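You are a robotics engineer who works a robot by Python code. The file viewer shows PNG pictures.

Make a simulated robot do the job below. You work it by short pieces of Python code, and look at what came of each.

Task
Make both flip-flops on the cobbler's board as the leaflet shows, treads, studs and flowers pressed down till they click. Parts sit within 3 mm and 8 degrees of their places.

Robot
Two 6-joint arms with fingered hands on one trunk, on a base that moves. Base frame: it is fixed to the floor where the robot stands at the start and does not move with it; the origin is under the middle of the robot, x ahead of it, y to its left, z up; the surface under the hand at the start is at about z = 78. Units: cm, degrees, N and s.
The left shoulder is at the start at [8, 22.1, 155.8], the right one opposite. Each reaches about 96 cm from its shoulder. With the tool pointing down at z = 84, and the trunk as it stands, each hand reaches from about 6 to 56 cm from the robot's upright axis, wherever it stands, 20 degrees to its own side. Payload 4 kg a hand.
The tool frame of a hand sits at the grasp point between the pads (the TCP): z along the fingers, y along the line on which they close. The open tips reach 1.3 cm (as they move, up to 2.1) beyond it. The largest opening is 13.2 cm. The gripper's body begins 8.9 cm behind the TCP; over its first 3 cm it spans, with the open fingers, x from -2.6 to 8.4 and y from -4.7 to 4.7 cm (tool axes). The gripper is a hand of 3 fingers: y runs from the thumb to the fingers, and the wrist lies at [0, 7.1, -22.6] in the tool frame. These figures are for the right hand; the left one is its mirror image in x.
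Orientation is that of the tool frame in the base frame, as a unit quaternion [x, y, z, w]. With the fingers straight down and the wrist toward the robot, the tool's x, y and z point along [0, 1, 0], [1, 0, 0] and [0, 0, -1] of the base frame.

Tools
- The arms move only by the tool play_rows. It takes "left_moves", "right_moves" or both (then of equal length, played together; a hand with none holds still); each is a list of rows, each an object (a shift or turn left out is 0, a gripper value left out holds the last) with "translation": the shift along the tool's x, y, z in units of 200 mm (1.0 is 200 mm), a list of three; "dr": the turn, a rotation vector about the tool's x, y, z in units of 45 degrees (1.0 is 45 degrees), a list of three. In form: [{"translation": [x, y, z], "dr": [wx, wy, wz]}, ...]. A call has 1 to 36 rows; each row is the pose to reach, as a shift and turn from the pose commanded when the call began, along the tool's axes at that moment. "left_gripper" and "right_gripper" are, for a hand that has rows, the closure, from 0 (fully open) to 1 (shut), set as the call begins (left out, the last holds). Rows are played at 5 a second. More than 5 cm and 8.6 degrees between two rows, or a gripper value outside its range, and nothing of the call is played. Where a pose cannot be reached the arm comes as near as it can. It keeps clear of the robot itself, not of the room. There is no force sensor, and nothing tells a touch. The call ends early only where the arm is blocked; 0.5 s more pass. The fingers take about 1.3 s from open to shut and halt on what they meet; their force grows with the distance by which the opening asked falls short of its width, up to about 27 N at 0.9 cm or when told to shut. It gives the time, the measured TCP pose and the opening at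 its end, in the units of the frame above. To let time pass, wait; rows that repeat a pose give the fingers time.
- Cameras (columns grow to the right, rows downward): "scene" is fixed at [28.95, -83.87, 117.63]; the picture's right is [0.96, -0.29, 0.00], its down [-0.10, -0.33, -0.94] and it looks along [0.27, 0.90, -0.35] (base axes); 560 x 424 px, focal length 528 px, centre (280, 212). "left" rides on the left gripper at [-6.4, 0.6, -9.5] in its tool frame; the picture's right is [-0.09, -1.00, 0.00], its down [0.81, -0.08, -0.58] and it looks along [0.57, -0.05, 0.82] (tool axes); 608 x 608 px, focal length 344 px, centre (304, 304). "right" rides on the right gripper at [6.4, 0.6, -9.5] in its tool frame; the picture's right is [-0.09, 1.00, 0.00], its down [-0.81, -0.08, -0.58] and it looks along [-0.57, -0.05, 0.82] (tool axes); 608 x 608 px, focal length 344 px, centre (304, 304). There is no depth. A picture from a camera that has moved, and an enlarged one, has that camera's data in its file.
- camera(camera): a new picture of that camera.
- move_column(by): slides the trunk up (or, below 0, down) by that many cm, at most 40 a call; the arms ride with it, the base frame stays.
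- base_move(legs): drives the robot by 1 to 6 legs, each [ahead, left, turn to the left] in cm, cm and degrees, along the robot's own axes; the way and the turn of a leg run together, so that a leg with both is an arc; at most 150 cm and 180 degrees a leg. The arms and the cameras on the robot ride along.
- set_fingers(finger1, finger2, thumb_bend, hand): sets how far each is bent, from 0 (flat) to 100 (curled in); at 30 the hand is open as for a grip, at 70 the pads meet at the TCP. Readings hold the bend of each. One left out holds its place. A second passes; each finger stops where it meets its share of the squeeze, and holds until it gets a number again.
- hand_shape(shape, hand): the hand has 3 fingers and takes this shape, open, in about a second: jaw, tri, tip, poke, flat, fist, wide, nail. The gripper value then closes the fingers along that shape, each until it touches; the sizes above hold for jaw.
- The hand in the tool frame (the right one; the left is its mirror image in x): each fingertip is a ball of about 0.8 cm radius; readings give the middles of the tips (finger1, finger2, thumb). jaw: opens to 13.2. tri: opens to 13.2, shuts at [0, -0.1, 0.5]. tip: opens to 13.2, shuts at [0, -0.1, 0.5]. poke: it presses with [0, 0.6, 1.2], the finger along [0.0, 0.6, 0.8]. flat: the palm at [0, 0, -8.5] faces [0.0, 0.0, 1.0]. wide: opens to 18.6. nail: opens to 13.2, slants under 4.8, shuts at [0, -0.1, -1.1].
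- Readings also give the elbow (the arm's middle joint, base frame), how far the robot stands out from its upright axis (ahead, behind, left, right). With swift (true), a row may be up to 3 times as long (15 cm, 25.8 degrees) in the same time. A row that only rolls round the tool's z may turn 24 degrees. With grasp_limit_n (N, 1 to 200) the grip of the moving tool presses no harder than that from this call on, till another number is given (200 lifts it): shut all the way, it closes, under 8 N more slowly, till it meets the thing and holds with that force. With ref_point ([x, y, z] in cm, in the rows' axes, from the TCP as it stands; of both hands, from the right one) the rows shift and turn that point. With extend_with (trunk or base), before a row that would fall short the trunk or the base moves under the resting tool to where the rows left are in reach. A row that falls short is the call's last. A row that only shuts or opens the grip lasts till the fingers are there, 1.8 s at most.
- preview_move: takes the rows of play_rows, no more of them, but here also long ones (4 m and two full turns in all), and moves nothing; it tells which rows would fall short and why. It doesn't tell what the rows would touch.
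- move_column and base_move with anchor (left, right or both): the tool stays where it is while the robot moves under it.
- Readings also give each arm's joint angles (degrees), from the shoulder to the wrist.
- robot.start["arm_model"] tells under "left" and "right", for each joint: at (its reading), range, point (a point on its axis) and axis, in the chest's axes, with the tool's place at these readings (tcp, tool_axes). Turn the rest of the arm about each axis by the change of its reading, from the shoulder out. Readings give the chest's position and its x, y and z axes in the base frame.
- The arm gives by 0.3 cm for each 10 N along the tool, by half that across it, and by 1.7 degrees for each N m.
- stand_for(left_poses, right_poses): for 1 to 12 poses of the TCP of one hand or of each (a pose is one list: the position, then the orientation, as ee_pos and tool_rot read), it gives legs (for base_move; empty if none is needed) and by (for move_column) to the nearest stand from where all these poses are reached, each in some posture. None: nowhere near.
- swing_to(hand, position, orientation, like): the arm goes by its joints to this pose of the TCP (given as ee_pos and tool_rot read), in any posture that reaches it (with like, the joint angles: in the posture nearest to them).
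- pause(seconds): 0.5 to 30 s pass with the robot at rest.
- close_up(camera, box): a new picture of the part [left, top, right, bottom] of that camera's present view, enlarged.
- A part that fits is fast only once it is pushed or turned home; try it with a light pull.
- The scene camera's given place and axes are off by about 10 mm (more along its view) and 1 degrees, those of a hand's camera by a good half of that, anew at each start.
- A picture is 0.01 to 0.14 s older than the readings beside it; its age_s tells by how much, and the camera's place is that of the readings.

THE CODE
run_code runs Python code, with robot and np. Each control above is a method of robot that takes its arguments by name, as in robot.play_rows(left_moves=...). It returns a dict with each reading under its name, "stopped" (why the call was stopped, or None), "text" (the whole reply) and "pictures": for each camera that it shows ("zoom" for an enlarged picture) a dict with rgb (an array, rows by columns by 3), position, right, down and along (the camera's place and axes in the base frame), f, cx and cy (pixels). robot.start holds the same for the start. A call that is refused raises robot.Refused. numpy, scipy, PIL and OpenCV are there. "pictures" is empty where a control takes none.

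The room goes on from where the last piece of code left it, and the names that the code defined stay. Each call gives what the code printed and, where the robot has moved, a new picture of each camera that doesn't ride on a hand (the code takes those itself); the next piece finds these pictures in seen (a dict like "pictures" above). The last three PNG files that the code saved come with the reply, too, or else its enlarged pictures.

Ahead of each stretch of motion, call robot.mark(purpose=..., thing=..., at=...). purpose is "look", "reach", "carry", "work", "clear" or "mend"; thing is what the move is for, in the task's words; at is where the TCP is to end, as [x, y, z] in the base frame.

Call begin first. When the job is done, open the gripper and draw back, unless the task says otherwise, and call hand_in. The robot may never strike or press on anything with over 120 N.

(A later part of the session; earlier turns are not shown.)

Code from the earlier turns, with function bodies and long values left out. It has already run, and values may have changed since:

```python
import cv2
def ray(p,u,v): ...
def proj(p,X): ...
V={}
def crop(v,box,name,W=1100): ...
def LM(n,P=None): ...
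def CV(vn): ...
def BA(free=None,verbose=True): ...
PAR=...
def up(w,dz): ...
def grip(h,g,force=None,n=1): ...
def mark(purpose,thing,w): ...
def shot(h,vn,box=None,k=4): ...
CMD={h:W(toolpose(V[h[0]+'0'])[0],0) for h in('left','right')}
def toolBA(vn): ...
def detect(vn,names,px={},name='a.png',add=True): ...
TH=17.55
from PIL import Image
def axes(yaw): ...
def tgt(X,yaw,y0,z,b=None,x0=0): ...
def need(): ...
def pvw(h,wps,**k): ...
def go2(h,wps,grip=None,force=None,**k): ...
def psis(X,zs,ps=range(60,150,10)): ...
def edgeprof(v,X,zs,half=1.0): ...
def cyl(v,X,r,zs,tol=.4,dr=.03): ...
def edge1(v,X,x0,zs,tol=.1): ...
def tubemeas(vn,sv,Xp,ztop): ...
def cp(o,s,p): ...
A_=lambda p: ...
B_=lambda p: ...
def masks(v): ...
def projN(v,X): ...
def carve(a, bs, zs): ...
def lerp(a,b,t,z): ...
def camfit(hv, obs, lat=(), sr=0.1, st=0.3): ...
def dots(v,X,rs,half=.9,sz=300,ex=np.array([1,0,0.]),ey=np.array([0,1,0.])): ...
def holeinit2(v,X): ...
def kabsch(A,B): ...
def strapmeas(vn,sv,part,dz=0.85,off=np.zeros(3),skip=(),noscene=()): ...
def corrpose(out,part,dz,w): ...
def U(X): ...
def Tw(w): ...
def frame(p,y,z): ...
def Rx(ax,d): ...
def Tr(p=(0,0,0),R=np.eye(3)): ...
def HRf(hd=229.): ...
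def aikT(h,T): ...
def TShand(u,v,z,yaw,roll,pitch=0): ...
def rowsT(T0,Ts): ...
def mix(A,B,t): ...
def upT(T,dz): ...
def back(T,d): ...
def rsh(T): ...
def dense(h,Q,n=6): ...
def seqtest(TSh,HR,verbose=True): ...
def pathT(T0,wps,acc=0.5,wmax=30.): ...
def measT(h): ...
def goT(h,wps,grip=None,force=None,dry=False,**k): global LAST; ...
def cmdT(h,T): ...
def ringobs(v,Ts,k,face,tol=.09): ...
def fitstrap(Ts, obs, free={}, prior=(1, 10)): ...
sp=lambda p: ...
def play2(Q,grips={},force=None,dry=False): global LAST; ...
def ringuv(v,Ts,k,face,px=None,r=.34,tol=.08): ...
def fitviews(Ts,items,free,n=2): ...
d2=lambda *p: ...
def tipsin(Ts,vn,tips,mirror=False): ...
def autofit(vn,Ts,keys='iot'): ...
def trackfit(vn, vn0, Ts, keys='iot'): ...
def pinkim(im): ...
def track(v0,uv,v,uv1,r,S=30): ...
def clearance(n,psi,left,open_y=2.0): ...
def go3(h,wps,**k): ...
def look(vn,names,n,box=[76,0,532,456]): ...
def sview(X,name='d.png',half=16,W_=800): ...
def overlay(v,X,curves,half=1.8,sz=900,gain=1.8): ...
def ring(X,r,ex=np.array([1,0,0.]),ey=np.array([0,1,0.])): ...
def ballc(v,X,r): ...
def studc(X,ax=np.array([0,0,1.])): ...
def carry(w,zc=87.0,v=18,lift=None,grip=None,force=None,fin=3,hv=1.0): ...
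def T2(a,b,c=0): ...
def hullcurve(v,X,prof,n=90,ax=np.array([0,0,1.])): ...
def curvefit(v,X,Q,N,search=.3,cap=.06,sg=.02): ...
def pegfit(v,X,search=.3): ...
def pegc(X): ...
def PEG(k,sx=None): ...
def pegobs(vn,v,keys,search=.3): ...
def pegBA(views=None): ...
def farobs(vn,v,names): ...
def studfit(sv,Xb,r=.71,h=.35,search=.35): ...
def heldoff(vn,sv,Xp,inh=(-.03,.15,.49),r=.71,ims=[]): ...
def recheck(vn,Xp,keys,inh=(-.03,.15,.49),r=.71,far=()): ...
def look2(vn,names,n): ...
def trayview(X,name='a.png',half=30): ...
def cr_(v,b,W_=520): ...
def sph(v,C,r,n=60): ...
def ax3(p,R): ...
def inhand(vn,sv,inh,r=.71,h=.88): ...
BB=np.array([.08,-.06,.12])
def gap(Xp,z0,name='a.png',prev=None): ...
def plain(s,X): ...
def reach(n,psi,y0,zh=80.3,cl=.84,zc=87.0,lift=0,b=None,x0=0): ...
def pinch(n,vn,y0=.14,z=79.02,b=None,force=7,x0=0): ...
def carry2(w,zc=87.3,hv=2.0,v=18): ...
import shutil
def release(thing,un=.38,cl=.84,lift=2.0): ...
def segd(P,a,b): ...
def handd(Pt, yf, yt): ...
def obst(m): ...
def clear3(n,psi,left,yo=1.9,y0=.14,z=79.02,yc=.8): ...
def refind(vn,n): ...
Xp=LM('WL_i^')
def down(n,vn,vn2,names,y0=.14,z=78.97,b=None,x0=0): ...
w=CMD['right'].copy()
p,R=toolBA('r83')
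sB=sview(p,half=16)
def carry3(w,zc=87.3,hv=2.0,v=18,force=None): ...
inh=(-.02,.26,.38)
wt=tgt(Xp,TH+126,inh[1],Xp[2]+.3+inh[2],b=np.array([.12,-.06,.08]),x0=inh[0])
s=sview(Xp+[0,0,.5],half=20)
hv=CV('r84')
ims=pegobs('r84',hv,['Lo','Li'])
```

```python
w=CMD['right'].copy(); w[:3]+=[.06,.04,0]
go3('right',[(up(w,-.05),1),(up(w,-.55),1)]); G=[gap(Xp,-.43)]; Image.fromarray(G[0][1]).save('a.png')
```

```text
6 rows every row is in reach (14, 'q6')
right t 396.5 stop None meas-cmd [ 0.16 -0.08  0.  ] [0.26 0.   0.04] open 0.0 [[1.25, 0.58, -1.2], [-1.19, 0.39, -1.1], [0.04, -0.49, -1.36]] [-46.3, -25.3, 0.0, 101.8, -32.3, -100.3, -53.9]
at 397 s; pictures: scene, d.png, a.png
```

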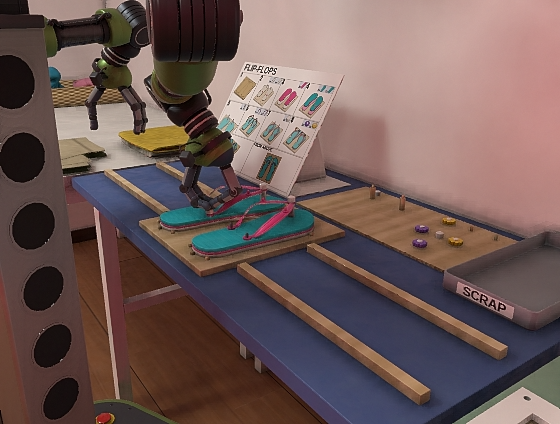

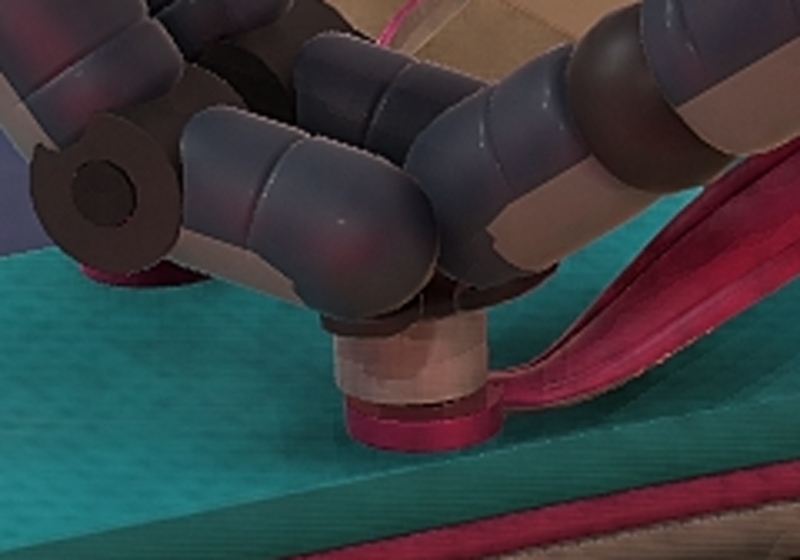

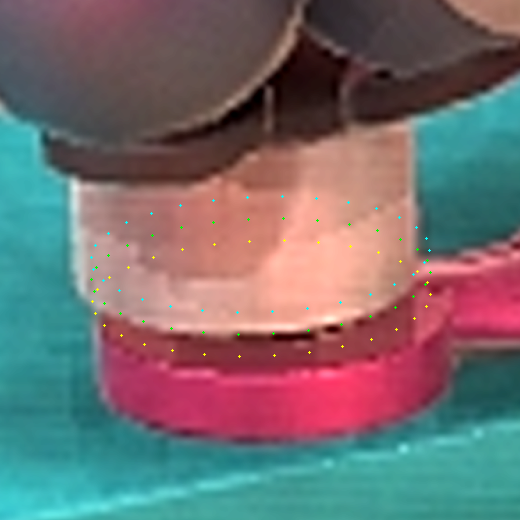

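```python
w=CMD['right'].copy(); w[:3]+=[-.05,.03,-.9]; mark('work','stud',w); go3('right',[(w,1.2)]); G.append(gap(Xp,-.6)); Image.fromarray(np.hstack([g[1] for g in G])).save('a.png')
```

```text
7 rows every row is in reach (15, 'q6')
right t 399.6 stop None meas-cmd [ 0.11 -0.15  0.59] [ 0.15 -0.05  0.04] open 0.0 [[1.21, 0.44, -1.2], [-1.29, 0.31, -1.09], [0.0, -0.49, -1.44]] [-46.4, -25.1, 0.0, 101.1, -32.3, -100.0, -53.5]
at 400 s; pictures: scene, d.png, a.png
```

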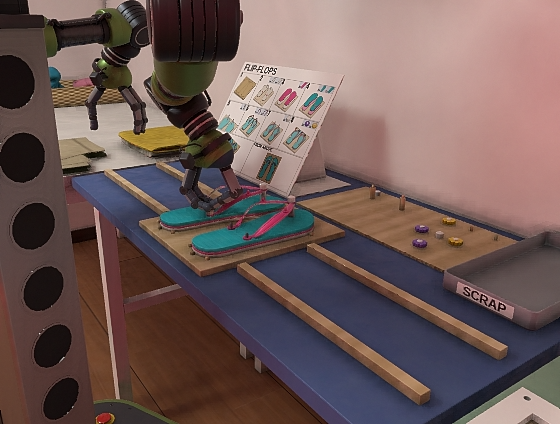

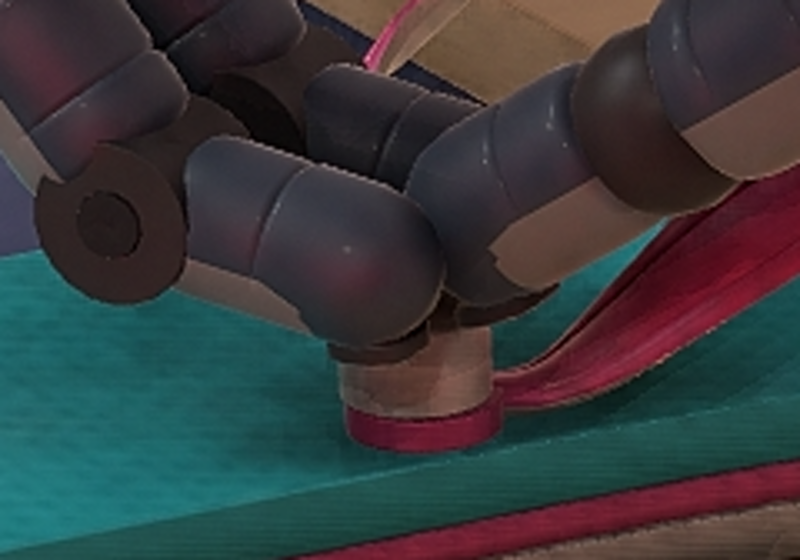

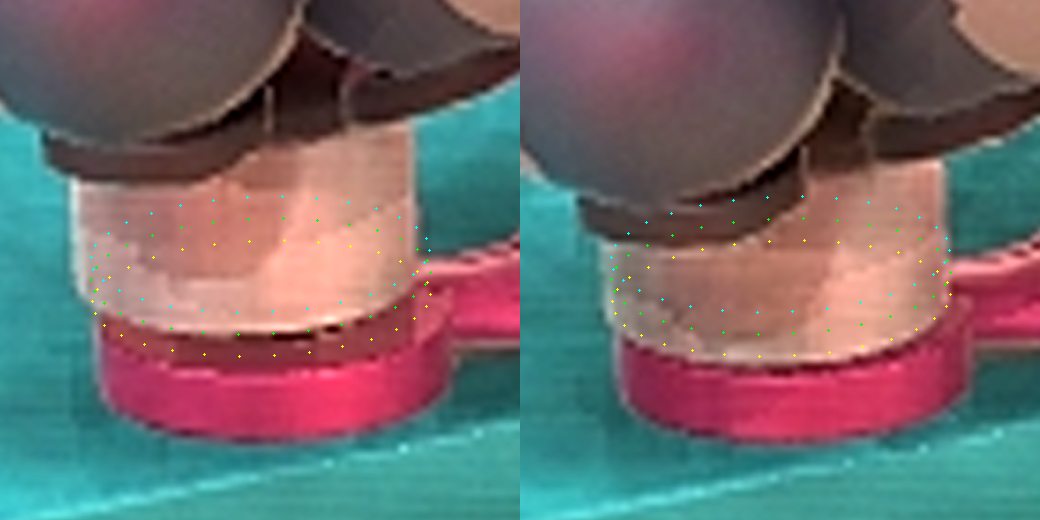

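```python
release('stud',un=.52,cl=.865,lift=2.1); G.append(gap(Xp,-.55)); Image.fromarray(np.hstack([g[1] for g in G[1:]])).save('a.png')
left=['st2','st6','fp1','fp2','fy1','fy2']
w=tgt(LM('st2'),TH+172,.14,80.3); w0=CMD['right'].copy()
wps=[(lerp(w0,w,.02,86.0),10),(lerp(w0,w,.15,87.3),18),(lerp(w0,w,.6,87),18),(lerp(w0,w,.9,84.0),16),(up(w,1.3),9),(w,4)]
Ts=go3('right',wps,wmax=40,dry=True); print([aikT('right',T)[:2] for T in Ts])
```

```text
5 rows every row is in reach (15, 'q6')
right t 400.7 stop None meas-cmd [ 0.1  -0.26  0.08] [ 0.15 -0.05  0.04] open 0.0 [[1.21, 0.44, -1.2], [-1.29, 0.31, -1.09], [0.0, -0.49, -1.44]] [-46.4, -25.2, 0.0, 101.4, -32.3, -100.2, -53.7]
right t 401.7 stop None meas [ 43.37   9.75  81.63 143.74  -0.21  -0.15] -cmd [ 0.07 -0.06 -0.03  0.19 -0.21 -0.15] open 1.76 tips [[1.12, 1.72, -1.11], [-1.25, 1.64, -1.14], [0.06, -1.78, -1.15]] q [-46.5, -25.0, 0.0, 101.1, -32.2, -100.0, -53.5] chest z 151.87
5 rows every row is in reach (13, 'q6')
right t 403.1 stop None meas-cmd [ 0.06 -0.04 -0.02] [0.26 0.   0.2 ] open 1.76 [[1.12, 1.72, -1.11], [-1.25, 1.64, -1.14], [0.06, -1.78, -1.15]] [-46.7, -25.8, 0.0, 104.4, -32.4, -102.2, -54.7]
20 rows right hand would fall short: row 9, 10, 11, 12, 13, 14, 15, 16, 17, 18, 19, 20 (row 9: the arm would meet the robot's body; short by 1.7 cm and 2.0 degrees; another posture of the arm reaches the last pose; with extend_w (0, 'el')
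[(13, 'q6'), (13, 'q6'), (15, 'q6'), (21, 'q6'), (21, 'el'), (12, 'el'), (4, 'el'), (0, 'el'), (0, 'el'), (5, 'el'), (11, 'el'), (18, 'el'), (26, 'el'), (32, 'q6b'), (31, 'q6b'), (29, 'q6b'), (28, 'q6b'), (26, 'q6b'), (26, 'q6b'), (25, 'q6b')]
at 403 s; pictures: scene, d.png, a.png
```

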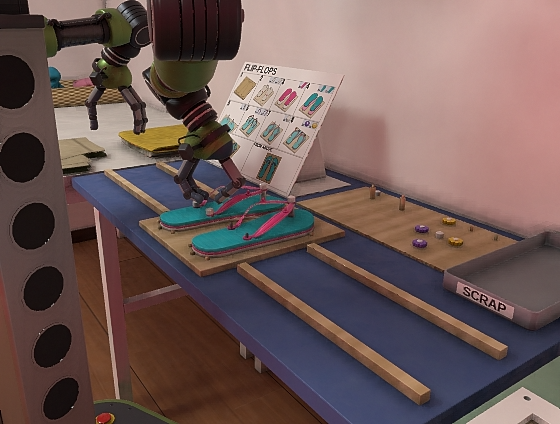

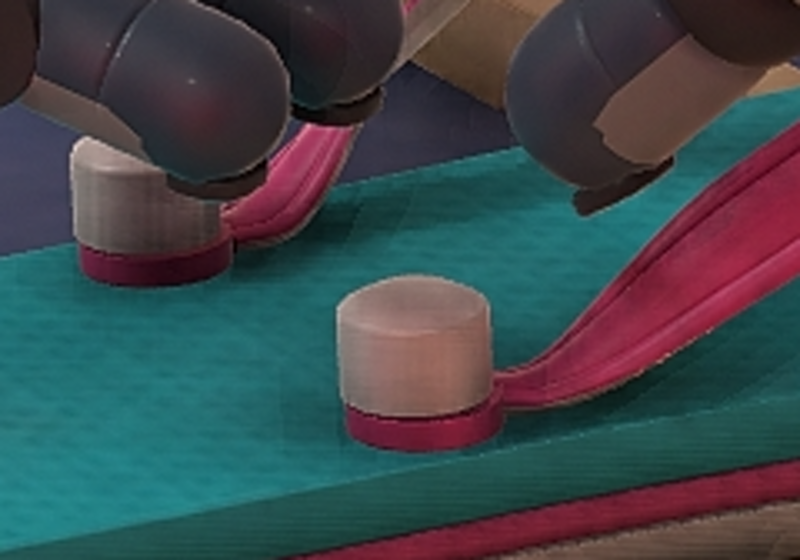

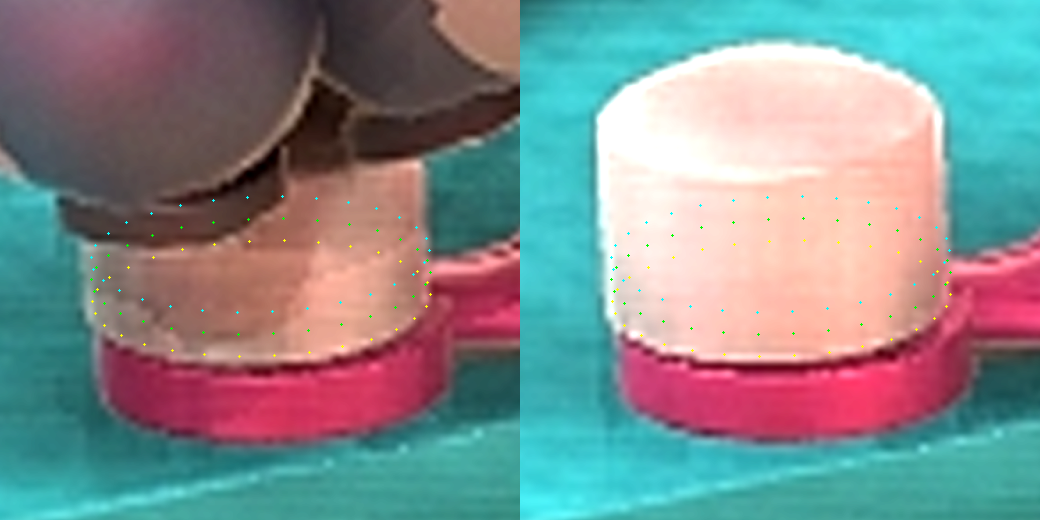

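```python
def ly(a,b,t,z,psi): w=lerp(a,b,t,z); w[3]=TH+psi; return w
wps=[(ly(w0,w,.02,86.0,126),10),(ly(w0,w,.15,87.3,123),18),(ly(w0,w,.45,87.2,123),18),(ly(w0,w,.68,86.5,140),18),(ly(w0,w,.92,84.0,165),16),(up(w,1.3),9),(w,4)]
Ts=go3('right',wps,wmax=40,dry=True); sc_=[aikT('right',T)[:2] for T in Ts]; print(sc_)
if min(sc_)[0]>=6:
    mark('reach','stud',up(w,-1.3)); go3('right',wps,wmax=40)
    shot('right','r85',[76,0,532,456]); crop(V['r85'],[300,0,2100,1800],'b.png',800); trayview(LM('st2'),'d.png',30)
```

```text
20 rows right hand would fall short: row 15, 16, 17, 18, 19, 20 (row 15: joint 6 at its end (1 is at the shoulder); short by 2.3 cm and 6.0 degrees; another posture of the arm reaches the last pose; with extend_with the robot lo (6, 'el')
[(13, 'q6'), (12, 'q6'), (13, 'q6'), (16, 'q6'), (21, 'el'), (13, 'el'), (8, 'el'), (6, 'el'), (6, 'el'), (9, 'el'), (14, 'el'), (20, 'el'), (26, 'el'), (32, 'q6b'), (31, 'q6b'), (29, 'q6b'), (28, 'q6b'), (26, 'q6b'), (26, 'q6b'), (25, 'q6b')]
20 rows right hand would fall short: row 15, 16, 17, 18, 19, 20 (row 15: joint 6 at its end (1 is at the shoulder); short by 2.3 cm and 6.0 degrees; another posture of the arm reaches the last pose; with extend_with the robot lo (6, 'el')
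Traceback (most recent call last):
  File "code256", line 5, in <module>
    mark('reach','stud',up(w,-1.3)); go3('right',wps,wmax=40)
                                     ~~~^^^^^^^^^^^^^^^^^^^^^
  File "code178", line 2, in go3
    def go3(h,wps,**k): return goT(h,[(Tw(w),s) for w,s in wps],**k)
                               ~~~^^^^^^^^^^^^^^^^^^^^^^^^^^^^^^^^^^
  File "code156", line 18, in goT
    if 'every row' not in t: raise RuntimeError('reach')
                             ^^^^^^^^^^^^^^^^^^^^^^^^^^^
RuntimeError: reach
at 403 s; pictures: scene
```

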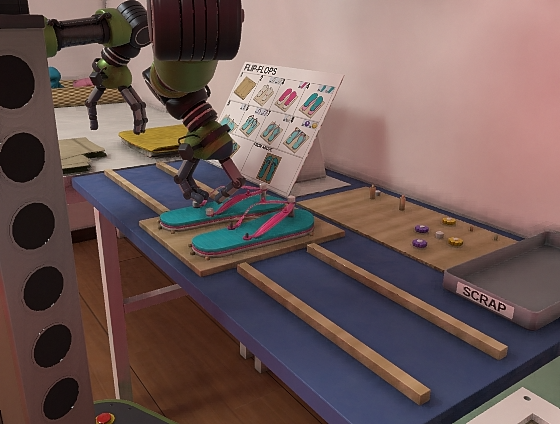

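```python
print([(j['range']) for j in robot.start['arm_model']['right']['joints']] if 'joints' in robot.start['arm_model']['right'] else robot.start['arm_model']['right'].keys())
def clearall(n,psi,left,**k):
    return [clear3(n,psi,[m],**k) for m in left if m!=n]
for yo in(1.6,1.4):
    print(yo,[(p,)+clear3('st2',p,left,yo=yo,z=78.98) for p in range(85,170,5)])
print(aikT('right',Tw(tgt(LM('st2'),TH+150,.15,79.0))))
```

```text
dict_keys(['at', 'range', 'point', 'axis', 'slides', 'tcp', 'tool_axes'])
1.6 [(85, -0.12, 'fp2'), (90, -0.08, 'fp2'), (95, 0.02, 'fp2'), (100, 0.07, 'fp2'), (105, 0.03, 'fp2'), (110, -0.06, 'fp2'), (115, -0.11, 'fp2'), (120, -0.14, 'fp2'), (125, -0.17, 'fp2'), (130, -0.15, 'fp2'), (135, -0.13, 'fp2'), (140, -0.11, 'fp2'), (145, -0.08, 'fp2'), (150, -0.03, 'fp2'), (155, 0.03, 'fp2'), (160, 0.11, 'fp2'), (165, 0.2, 'fp2')]
1.4 [(85, -0.13, 'fp2'), (90, -0.07, 'fp2'), (95, 0.02, 'fp2'), (100, 0.07, 'fp2'), (105, 0.03, 'fp2'), (110, -0.06, 'fp2'), (115, -0.12, 'fp2'), (120, -0.14, 'fp2'), (125, -0.17, 'fp2'), (130, -0.15, 'fp2'), (135, -0.09, 'fp2'), (140, -0.07, 'fp2'), (145, -0.04, 'fp2'), (150, 0.01, 'fp2'), (155, 0.07, 'fp2'), (160, 0.14, 'fp2'), (165, 0.22, 'fp2')]
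(23, 'q6b', array([ 13., -27., -37.]))
at 403 s; pictures: none, as the robot has not moved
```

```python
def handd(Pt,yf,yt):
    d=[]
    for sx in(-1.2,1.2):
        zj=-1.58-.25*(yf-.7); d+=[segd(Pt,(sx,yf,-1.02),(sx,yf+2.15,zj))-.82,segd(Pt,(sx-.3,yf+2.15,zj),(sx+.3,yf+2.15,zj))-.82,segd(Pt,(sx,yf+2.15,zj),(sx,yf+3.5,zj-2.8))-.9]
        q=np.abs(Pt-[sx,yf-.15,-.27])-[.48,.42,.09]; d.append(np.linalg.norm(np.maximum(q,0),axis=1)+np.minimum(q.max(1),0))
    d+=[segd(Pt,(0,yt,-1.18),(0,yt-4.5,-4.4))-.87,segd(Pt,(-.1,yt-4.5,-4.4),(.1,yt-4.5,-4.4))-1.15]
    q=np.abs(Pt-[0,yt-.25,-.28])-[.48,.42,.13]; d.append(np.linalg.norm(np.maximum(q,0),axis=1)+np.minimum(q.max(1),0))
    return np.min(d,0)
print([(p,)+clear3('st2',p,left,yo=1.55,z=78.98,yc=.55) for p in range(94,110,2)])
w=tgt(LM('st2'),TH+100,.14,80.3); w0=CMD['right'].copy()
wps=[(lerp(w0,w,.02,86.0),10),(lerp(w0,w,.15,87.3),18),(lerp(w0,w,.6,87),18),(lerp(w0,w,.9,84.0),16),(up(w,1.3),9),(w,4)]
mark('reach','stud',up(w,-1.3)); go3('right',wps,wmax=40,grip=.883,force=7)
shot('right','r85',[76,0,532,456]); crop(V['r85'],[300,0,2100,1800],'b.png',800); trayview(LM('st2'),'d.png',30)
```

```text
[(94, 0.11, 'fp2'), (96, 0.12, 'fy1'), (98, 0.14, 'fy1'), (100, 0.14, 'fy1'), (102, 0.17, 'fy1'), (104, 0.17, 'fp2'), (106, 0.13, 'fp2'), (108, 0.1, 'fp2')]
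20 rows every row is in reach (8, 'el')
right t 407.5 stop None meas-cmd [ 0.21 -0.1   0.14] [ 0.17 -0.2  -0.12] open 1.54 [[1.18, 1.67, -1.16], [-1.19, 1.63, -1.12], [0.07, -1.73, -1.23]] [35.5, 10.2, 0.0, 64.6, -41.5, -65.0, -95.6]
r85 cam-derived pose - cmd [ 0.16 -0.08  0.14  0.01 -0.17 -0.01]
at 407 s; pictures: scene, b.png, d.png
```

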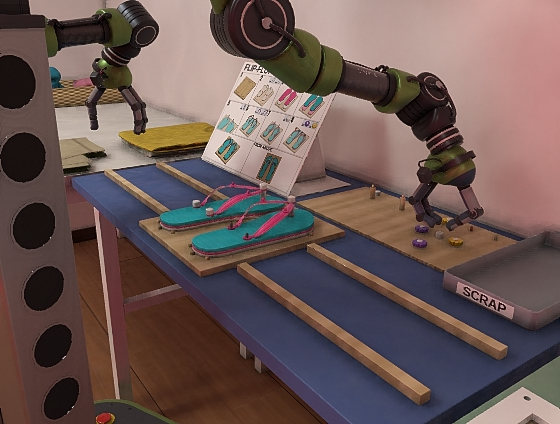

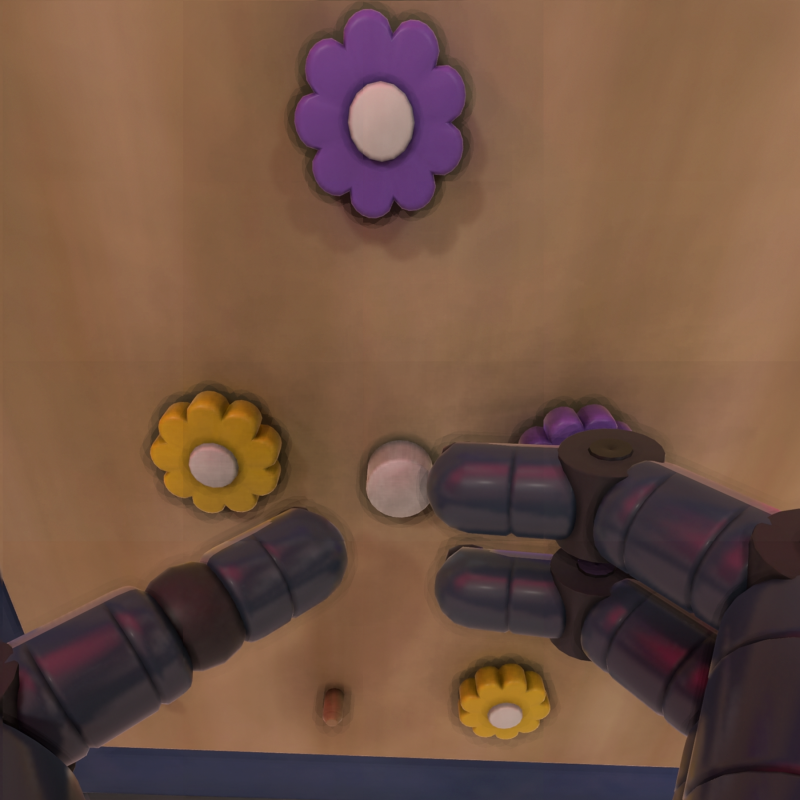

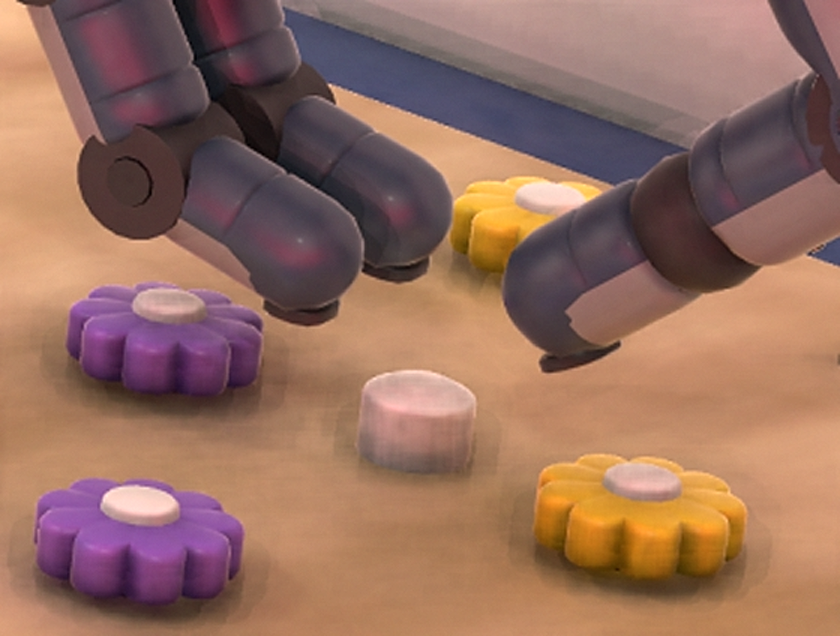

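```python
look2('r85',['fp1','fy1','fy2'],'st2')
down('st2','r85','r86',['fp1','fy1','fy2'],y0=.11,z=78.98)
```

```text
fp1 [-0.16 -0.05 -0.12] q 0.658; fy1 [-0.07 -0.05 -0.06] q 0.553; fy2 [-0.02  0.03 -0.01] q 0.513; 
bias [ 0.32 -0.03  0.04  0.05 -0.09  0.08] TCP z 80.22 st2 in tool [0.08 0.22 0.68]
5 rows every row is in reach (26, 'st')
right t 409.1 stop None meas-cmd [ 0.22 -0.05  0.04] [ 0.17 -0.2  -0.01] open 1.54 [[1.18, 1.67, -1.16], [-1.19, 1.63, -1.12], [0.07, -1.73, -1.23]] [35.4, 11.1, 0.0, 60.9, -42.5, -62.9, -93.4]
r86 cam-derived pose - cmd [ 0.22  0.02  0.03  0.03 -0.19  0.04]
fp1 [-0.04  0.04 -0.02] q 0.723; fy1 [-0.02  0.05  0.  ] q 0.540; fy2 [0.01 0.06 0.03] q 0.488; 
bias [ 0.26 -0.02 -0.02  0.06 -0.09  0.11] TCP z 78.82 st2 in tool [ 0.01  0.11 -0.73]
at 409 s; pictures: scene, a.png, d.png
```

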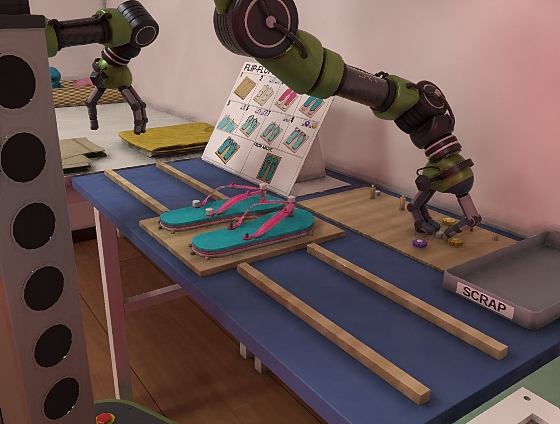

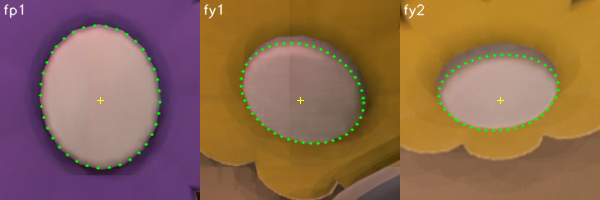

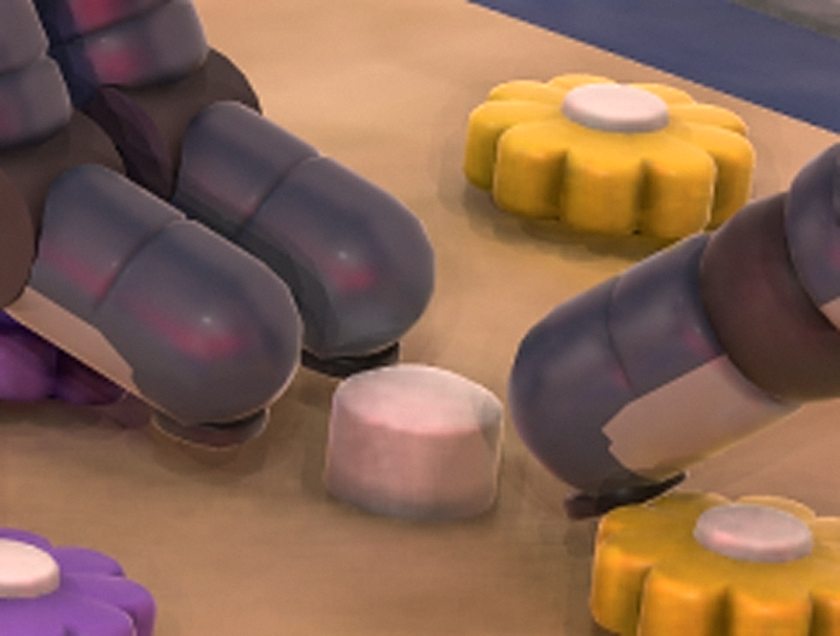

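```python
go3('right',[(up(CMD['right'],.14),1)]); shot('right','r87',[76,0,532,456]); look2('r87',['fp1','fy1','fy2'],'st2')
```

```text
4 rows every row is in reach (26, 'st')
right t 410.3 stop None meas-cmd [ 0.03 -0.24  0.15] [ 0.17 -0.2  -0.01] open 1.54 [[1.18, 1.67, -1.16], [-1.19, 1.63, -1.12], [0.07, -1.73, -1.23]] [35.4, 10.7, 0.0, 61.8, -42.3, -63.4, -93.8]
r87 cam-derived pose - cmd [ 0.03 -0.09  0.16 -0.01 -0.16  0.04]
fp1 [-0.12 -0.08 -0.1 ] q 0.660; fy1 [-0.03 -0.09 -0.04] q 0.543; fy2 [ 0.02 -0.01  0.01] q 0.500; 
bias [ 0.15 -0.    0.06  0.06 -0.09  0.08] TCP z 79.04 st2 in tool [-0.08  0.04 -0.51]
at 410 s; pictures: scene, a.png
```

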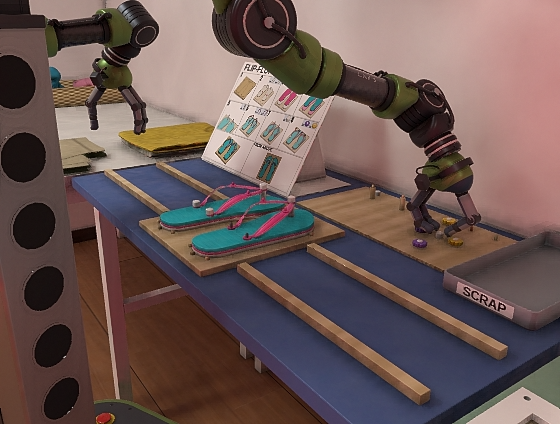

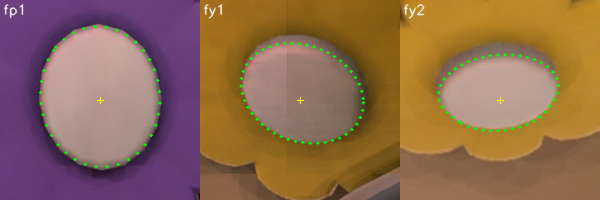

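```python
ex,ey=axes(CMD['right'][3]); w=CMD['right'].copy(); w[:3]+=-.03*ex-.04*ey+[0,0,-.07]; go3('right',[(w,1)]); grip('right',1.0,7,2)
shot('right','r88',[76,0,532,456]); crop(V['r88'],[850,750,1650,1450],'b.png',700); look2('r88',['fp1','fy1','fy2'],'st2'); trayview(LM('st2'),'d.png',20)
```

```text
3 rows every row is in reach (26, 'st')
right t 410.9 stop None meas-cmd [0.11 0.02 0.16] [ 0.17 -0.2  -0.01] open 1.54 [[1.18, 1.67, -1.16], [-1.19, 1.63, -1.12], [0.07, -1.73, -1.23]] [35.4, 10.8, 0.0, 61.6, -42.3, -63.3, -93.7]
right t 412.2 stop None meas [ 82.81  -6.89  79.05 117.54  -0.22   0.05] -cmd [ 0.14  0.05  0.14 -0.01 -0.22  0.05] open 0.0 tips [[1.2, 0.72, -1.17], [-1.17, 0.85, -1.04], [-0.01, -0.78, -1.21]] q [35.4, 11.0, 0.0, 61.4, -42.3, -63.2, -93.7] chest z 151.78
r88 cam-derived pose - cmd [ 0.18 -0.05  0.25  0.04 -0.22  0.05]
fp1 [-0.07 -0.09 -0.07] q 0.683; fy1 [ 0.02 -0.09 -0.01] q 0.551; fy2 [ 0.06 -0.01  0.03] q 0.500; 
bias [ 0.26  0.04  0.13  0.07 -0.13  0.08] TCP z 79.04 st2 in tool [ 0.06  0.09 -0.51]
at 412 s; pictures: scene, b.png, a.png, d.png
```

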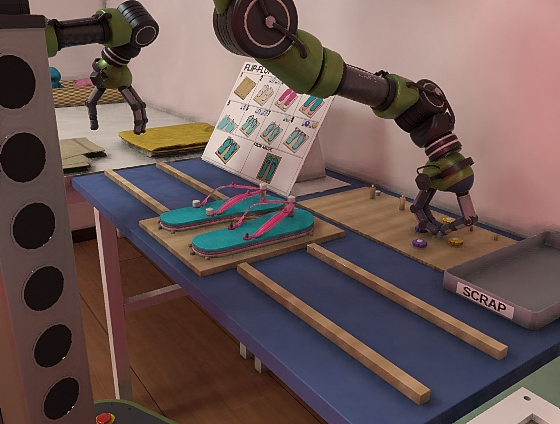

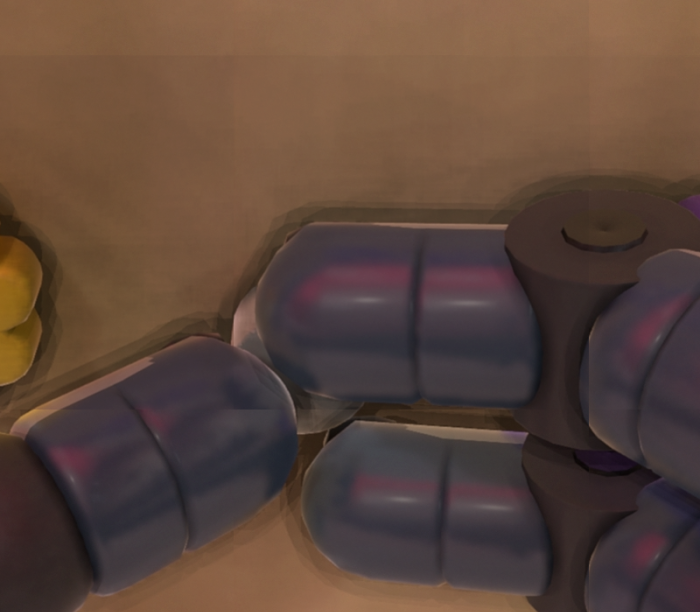

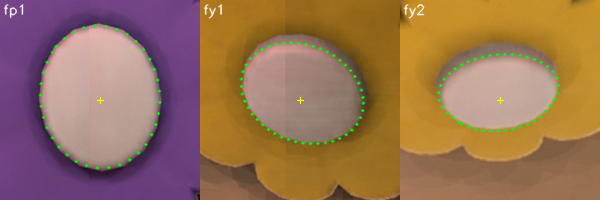

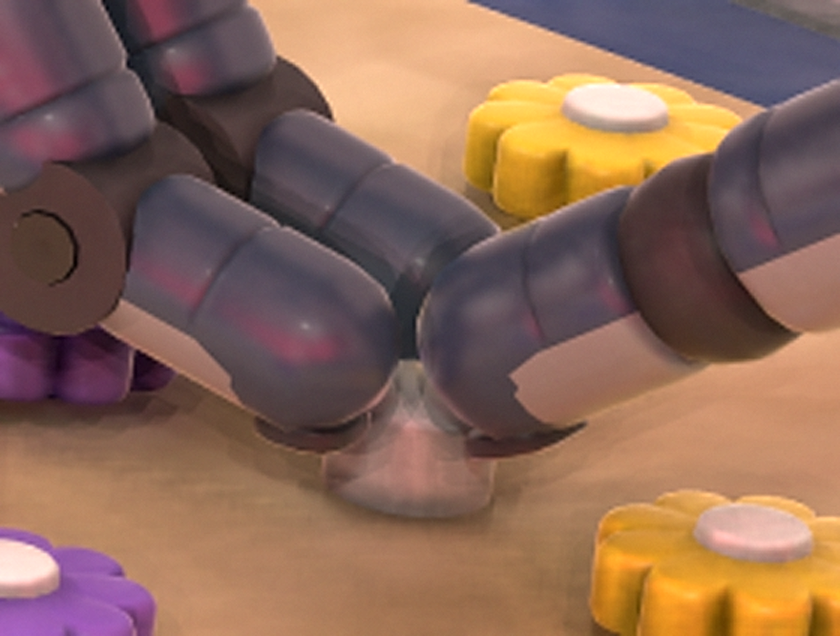

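```python
Xp=LM('WR_i^'); mark('carry','stud',tgt(Xp,TH+122,.2,Xp[2]-.1,b=BB))
w=CMD['right'].copy(); go3('right',[(up(w,.3),.8),(up(w,1.6),3)],force=4)
shot('right','r89',[76,0,532,456]); detect('r89',['fp1','fy1','fy2']); BA(free=['e_r89'],verbose=False); p,R=toolBA('r89'); sB=sview(p,half=16); inhand('r89',sB,(0,.15,.4))
```

```text
7 rows every row is in reach (26, 'st')
right t 414.0 stop None meas-cmd [-0.06 -0.12  0.16] [ 0.05 -0.22 -0.01] open 0.0 [[1.23, 0.49, -1.06], [-1.19, 0.5, -1.06], [0.03, -0.38, -1.31]] [35.5, 9.6, 0.0, 66.0, -41.3, -65.6, -96.1]
r89 cam-derived pose - cmd [ 0.12 -0.1   0.23  0.04 -0.17 -0.  ]
fp1 [-0.02 -0.05 -0.03] q 0.679; fy1 [ 0.06 -0.06  0.03] q 0.541; fy2 [0.11 0.03 0.08] q 0.509;
at 414 s; pictures: scene, d.png, a.png
```

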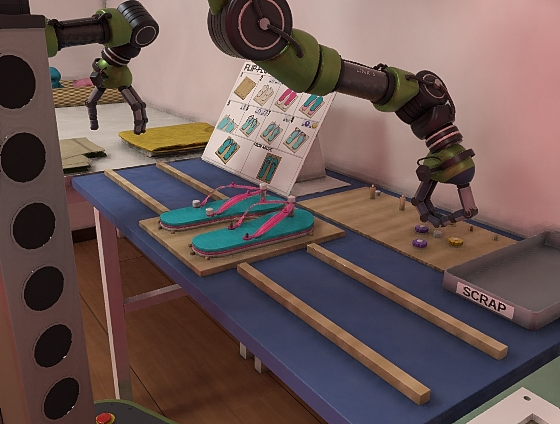

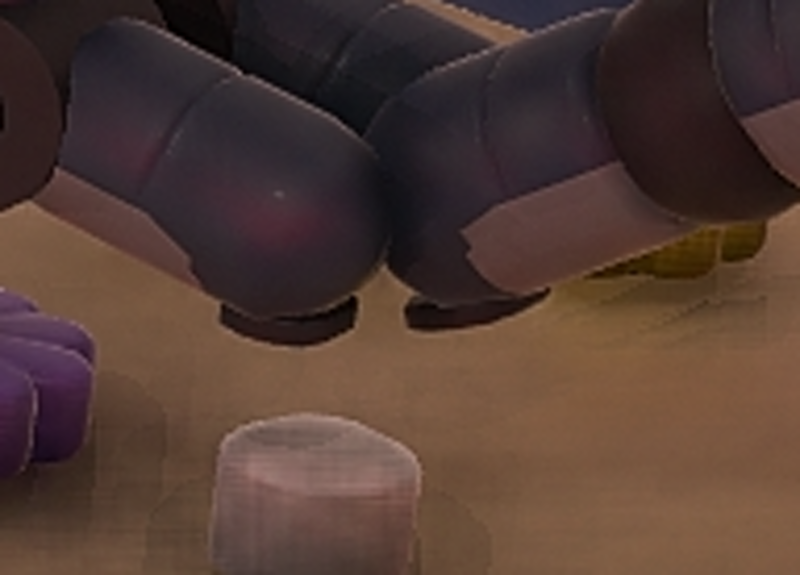

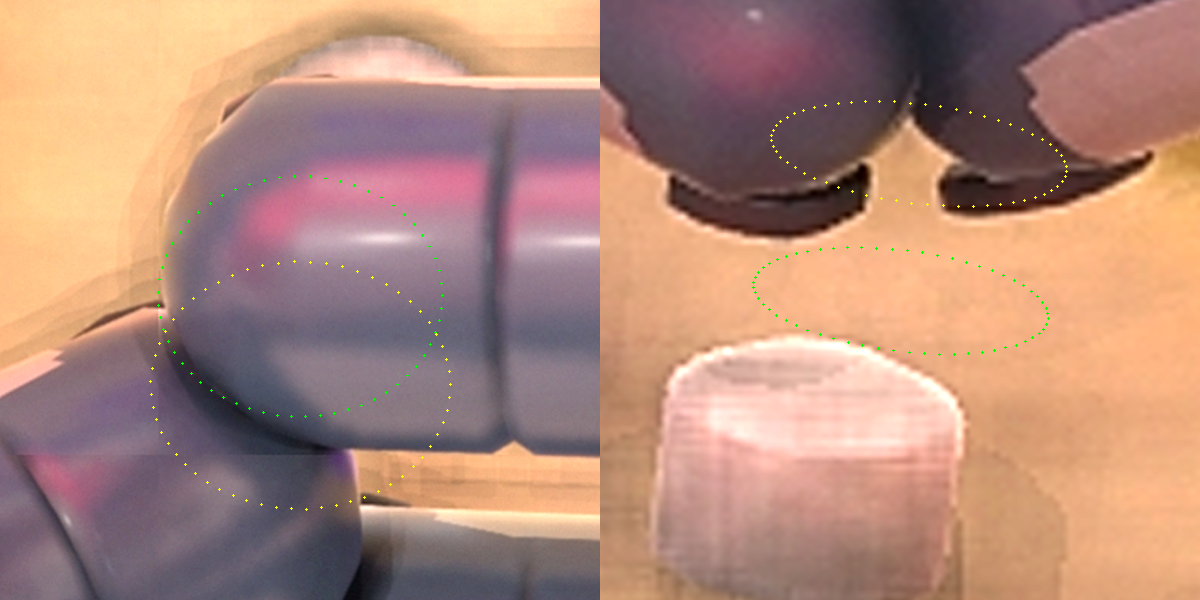

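```python
def scenefind(n,Xg,corr=(.09,.11)):
    s=sview(Xg,half=20); uv,q,Xs=studfit(s,Xg-[0,0,.88],h=.7,search=.5); d=ray(s,*uv); X=s['position']+d*(78.67-s['position'][2])/d[2]+[corr[0],corr[1],.88]
    print('q',round(q,2),'moved',(X-LM(n)).round(2)); return X
ex,ey=axes(CMD['right'][3]); X=scenefind('st2',LM('st2')+.45*ey); PAR['st8']=X.copy(); print(((X-LM('st2'))@ex).round(2),((X-LM('st2'))@ey).round(2))
left=['st8','st6','fp1','fp2','fy1','fy2']
print([(p,)+clear3('st8',p,left,yo=1.6,z=78.93,yc=.6) for p in list(range(60,125,5))+[145,150,155,160]])
am=robot.start['arm_model']['right']; print(am['range'])
```

```text
q 0.85 moved [-0.17  0.41  0.  ]
-0.04 0.44
[(60, -0.3, 'fp2'), (65, -0.3, 'fp2'), (70, -0.29, 'fp2'), (75, -0.27, 'fp2'), (80, -0.24, 'fp2'), (85, -0.2, 'fp2'), (90, -0.15, 'fp2'), (95, -0.08, 'fp2'), (100, 0.01, 'fp2'), (105, -0.03, 'fp2'), (110, -0.11, 'fp2'), (115, -0.17, 'fp2'), (120, -0.22, 'fp2'), (145, -0.3, 'fp2'), (150, -0.27, 'fp2'), (155, -0.24, 'fp2'), (160, -0.2, 'fp2')]
[[-107.0, 107.0], [-66.0, 124.0], [0.0, 0.0], [2.0, 147.0], [-164.0, 164.0], [-115.0, 115.0], [-172.0, 172.0]]
at 414 s; pictures: d.png
```

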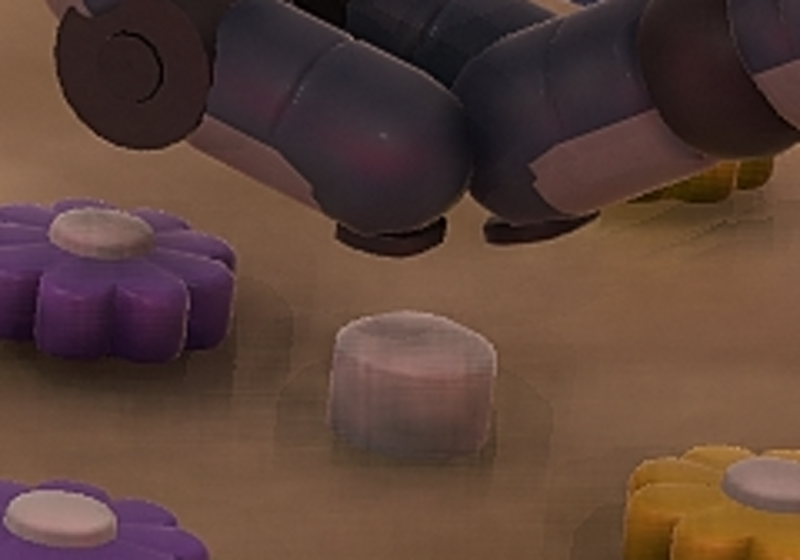

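```python
w=V['r86']['cmd'].copy(); w[:3]+=.12*ey+[0,0,.05]; print(w,V['r88']['cmd']); mark('mend','stud',w)
go3('right',[(up(w,1.2),1.0),(w,3)],grip=.87,force=5)
shot('right','r90',[76,0,532,456]); crop(V['r90'],[850,750,1650,1450],'b.png',700); look2('r90',['fp1','fy1','fy2'],'st8'); trayview(LM('st2'),'d.png',24)
```

```text
[ 82.566  -6.815  78.891 117.55    0.      0.   ] [ 82.667  -6.943  78.911 117.55    0.      0.   ]
7 rows every row is in reach (26, 'st')
right t 416.4 stop None meas-cmd [-0.05 -0.03  0.21] [ 0.17 -0.2  -0.12] open 1.73 [[1.28, 1.65, -1.03], [-1.25, 1.76, -1.01], [0.0, -1.85, -1.27]] [35.3, 10.8, 0.0, 61.5, -42.4, -63.3, -93.5]
r90 cam-derived pose - cmd [ 0.19 -0.08  0.12 -0.01 -0.16 -0.01]
fp1 [ 0.03 -0.06  0.  ] q 0.721; fy1 [ 0.06 -0.06  0.02] q 0.536; fy2 [ 0.1  -0.03  0.06] q 0.490; 
bias [ 0.16 -0.02  0.04  0.03 -0.01  0.04] TCP z 78.93 st8 in tool [-0.13  0.38 -0.62]
at 416 s; pictures: scene, b.png, a.png, d.png
```

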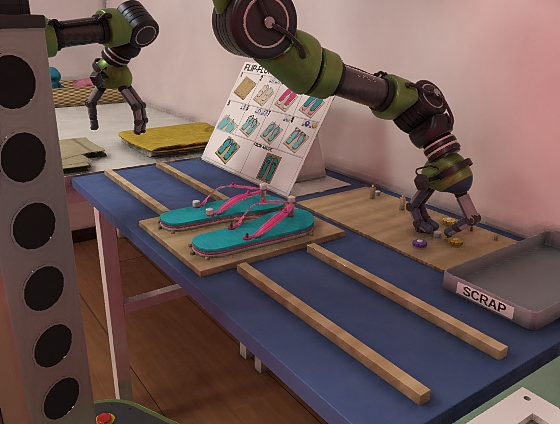

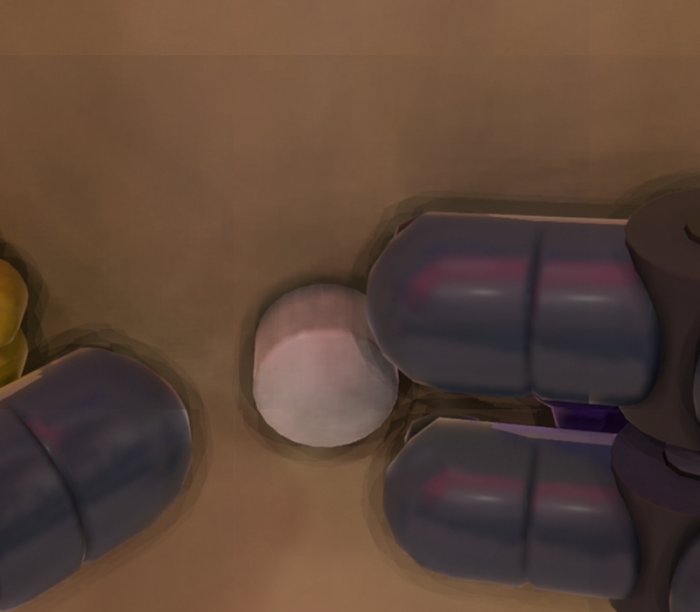

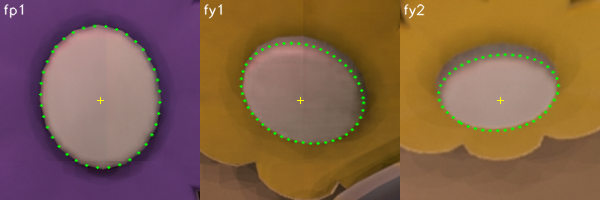

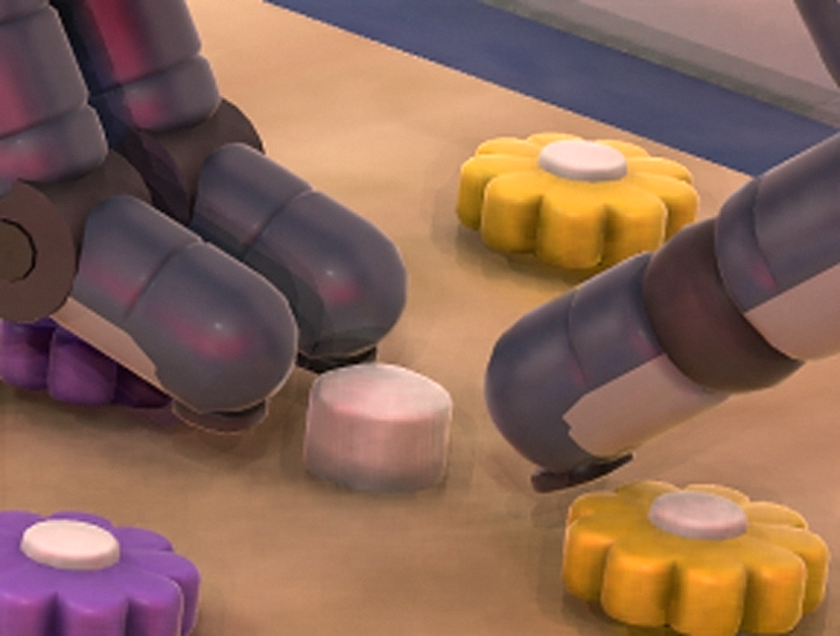

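```python
def ballfit(sv,C,r=.81,a0=0,a1=360,search=.25):
    uv=proj(sv,C); k=r*sv['f']/((C-sv['position'])@sv['along']); t=np.radians(np.arange(a0,a1,4.)); N=np.c_[np.cos(t),np.sin(t)]
    return N,k,uv
def ballz(vn,sv,show=True):
    p,R=toolBA(vn); tips=V[vn]['tips']; out=[]; ims=[]
    g=cv2.GaussianBlur(sv['rgb'].astype(np.float32),(0,0),.8)
    from scipy.ndimage import map_coordinates
    for i,(a0,a1) in ((0,(-75,55)),(2,(120,245))):
        C=p+R@tips[i]; N,k,uv=ballfit(sv,C,a0=a0,a1=a1); best=None
        for dx in np.arange(-7,7.1,.25):
            for dy in np.arange(-7,7.1,.25):
                A=uv+[dx,dy]+N*(k-1.2); B=uv+[dx,dy]+N*(k+1.2)
                da=np.stack([map_coordinates(g[...,c],[B[:,1],B[:,0]],order=1)-map_coordinates(g[...,c],[A[:,1],A[:,0]],order=1) for c in range(3)],1) if False else None
                ia=cv2.remap(g,A[:,:1].astype(np.float32),A[:,1:].astype(np.float32),cv2.INTER_LINEAR)[:,0]; ib=cv2.remap(g,B[:,:1].astype(np.float32),B[:,1:].astype(np.float32),cv2.INTER_LINEAR)[:,0]
                sc=np.minimum(np.linalg.norm(ib-ia,axis=1),60).mean()
                if best is None or sc>best[0]: best=(sc,dx,dy)
        d=ray(sv,*(uv+best[1:])); h=d.copy(); h[2]=0; t=((C-sv['position'])@h)/(d@h); Cn=sv['position']+t*d
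        out.append(Cn[2]); print('tip',i,'pred z %.2f fit z %.2f'%(C[2],Cn[2]),'lat',(Cn-C)[:2].round(2),'sc %.0f'%best[0]); ims.append(overlay(sv,Cn,[(sph(sv,Cn,.81),(255,255,0))],1.3,450,1.8))
    if show: Image.fromarray(np.hstack(ims)).save('a.png')
    return out
sC=sview(LM('st8')+[0,0,.5],half=20); ballz('r90',sC)
```

```text
tip 0 pred z 79.96 fit z 80.09 lat [ 0.07 -0.05] sc 46
tip 2 pred z 80.20 fit z 80.22 lat [-0.15  0.11] sc 56
at 416 s; pictures: d.png, a.png
```

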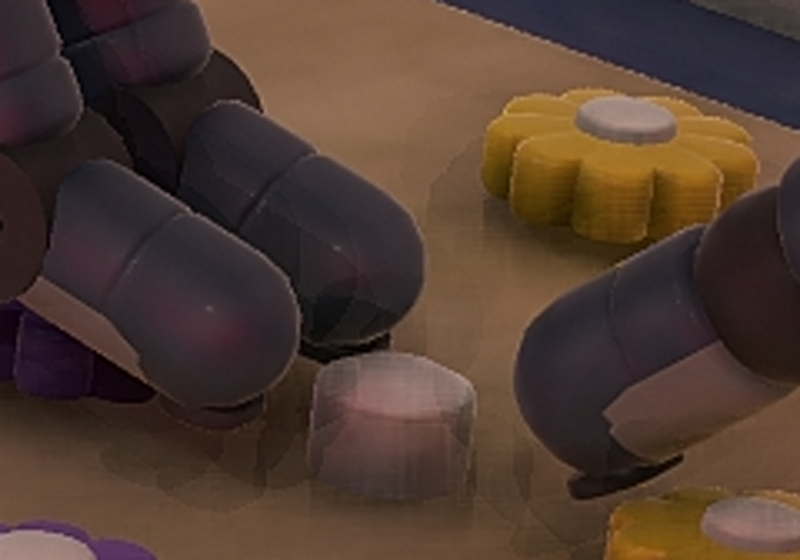

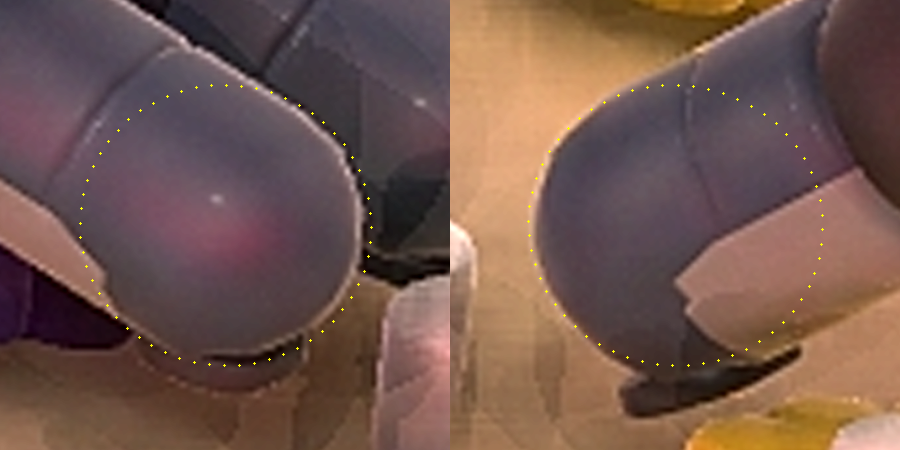

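```python
w=CMD['right'].copy(); w[:3]+=-.08*ex+.05*ey+[0,0,-.08]; go3('right',[(w,1)]); grip('right',1.0,5,2)
shot('right','r91',[76,0,532,456]); crop(V['r91'],[850,750,1650,1450],'b.png',700); look2('r91',['fp1','fy1','fy2'],'st8'); sC=sview(LM('st8')+[0,0,.5],half=20); ballz('r91',sC)
```

```text
4 rows every row is in reach (26, 'st')
right t 417.2 stop None meas-cmd [ 0.12 -0.08  0.16] [ 0.17 -0.2  -0.01] open 1.73 [[1.28, 1.65, -1.03], [-1.25, 1.76, -1.01], [0.0, -1.85, -1.27]] [35.2, 11.0, 0.0, 61.2, -42.4, -63.2, -93.4]
right t 418.6 stop None meas [ 82.68  -6.85  79.07 117.54  -0.25  -0.06] -cmd [ 0.07 -0.12  0.26 -0.01 -0.25 -0.06] open 0.02 tips [[1.23, 0.63, -0.97], [-1.32, 0.72, -0.98], [-0.05, -0.72, -1.31]] q [35.2, 10.9, 0.0, 61.3, -42.4, -63.3, -93.5] chest z 151.78
r91 cam-derived pose - cmd [ 0.09 -0.12  0.25 -0.03 -0.13  0.04]
fp1 [-0.15 -0.06 -0.12] q 0.649; fy1 [-0.05 -0.08 -0.06] q 0.549; fy2 [-0.  0. -0.] q 0.501; 
bias [ 0.24 -0.05  0.16  0.08 -0.09  0.08] TCP z 78.97 st8 in tool [ 0.01  0.4  -0.58]
tip 0 pred z 79.94 fit z 80.12 lat [-0.04  0.03] sc 35
tip 2 pred z 80.28 fit z 80.31 lat [-0.15  0.11] sc 25
at 419 s; pictures: scene, b.png, d.png, a.png
```

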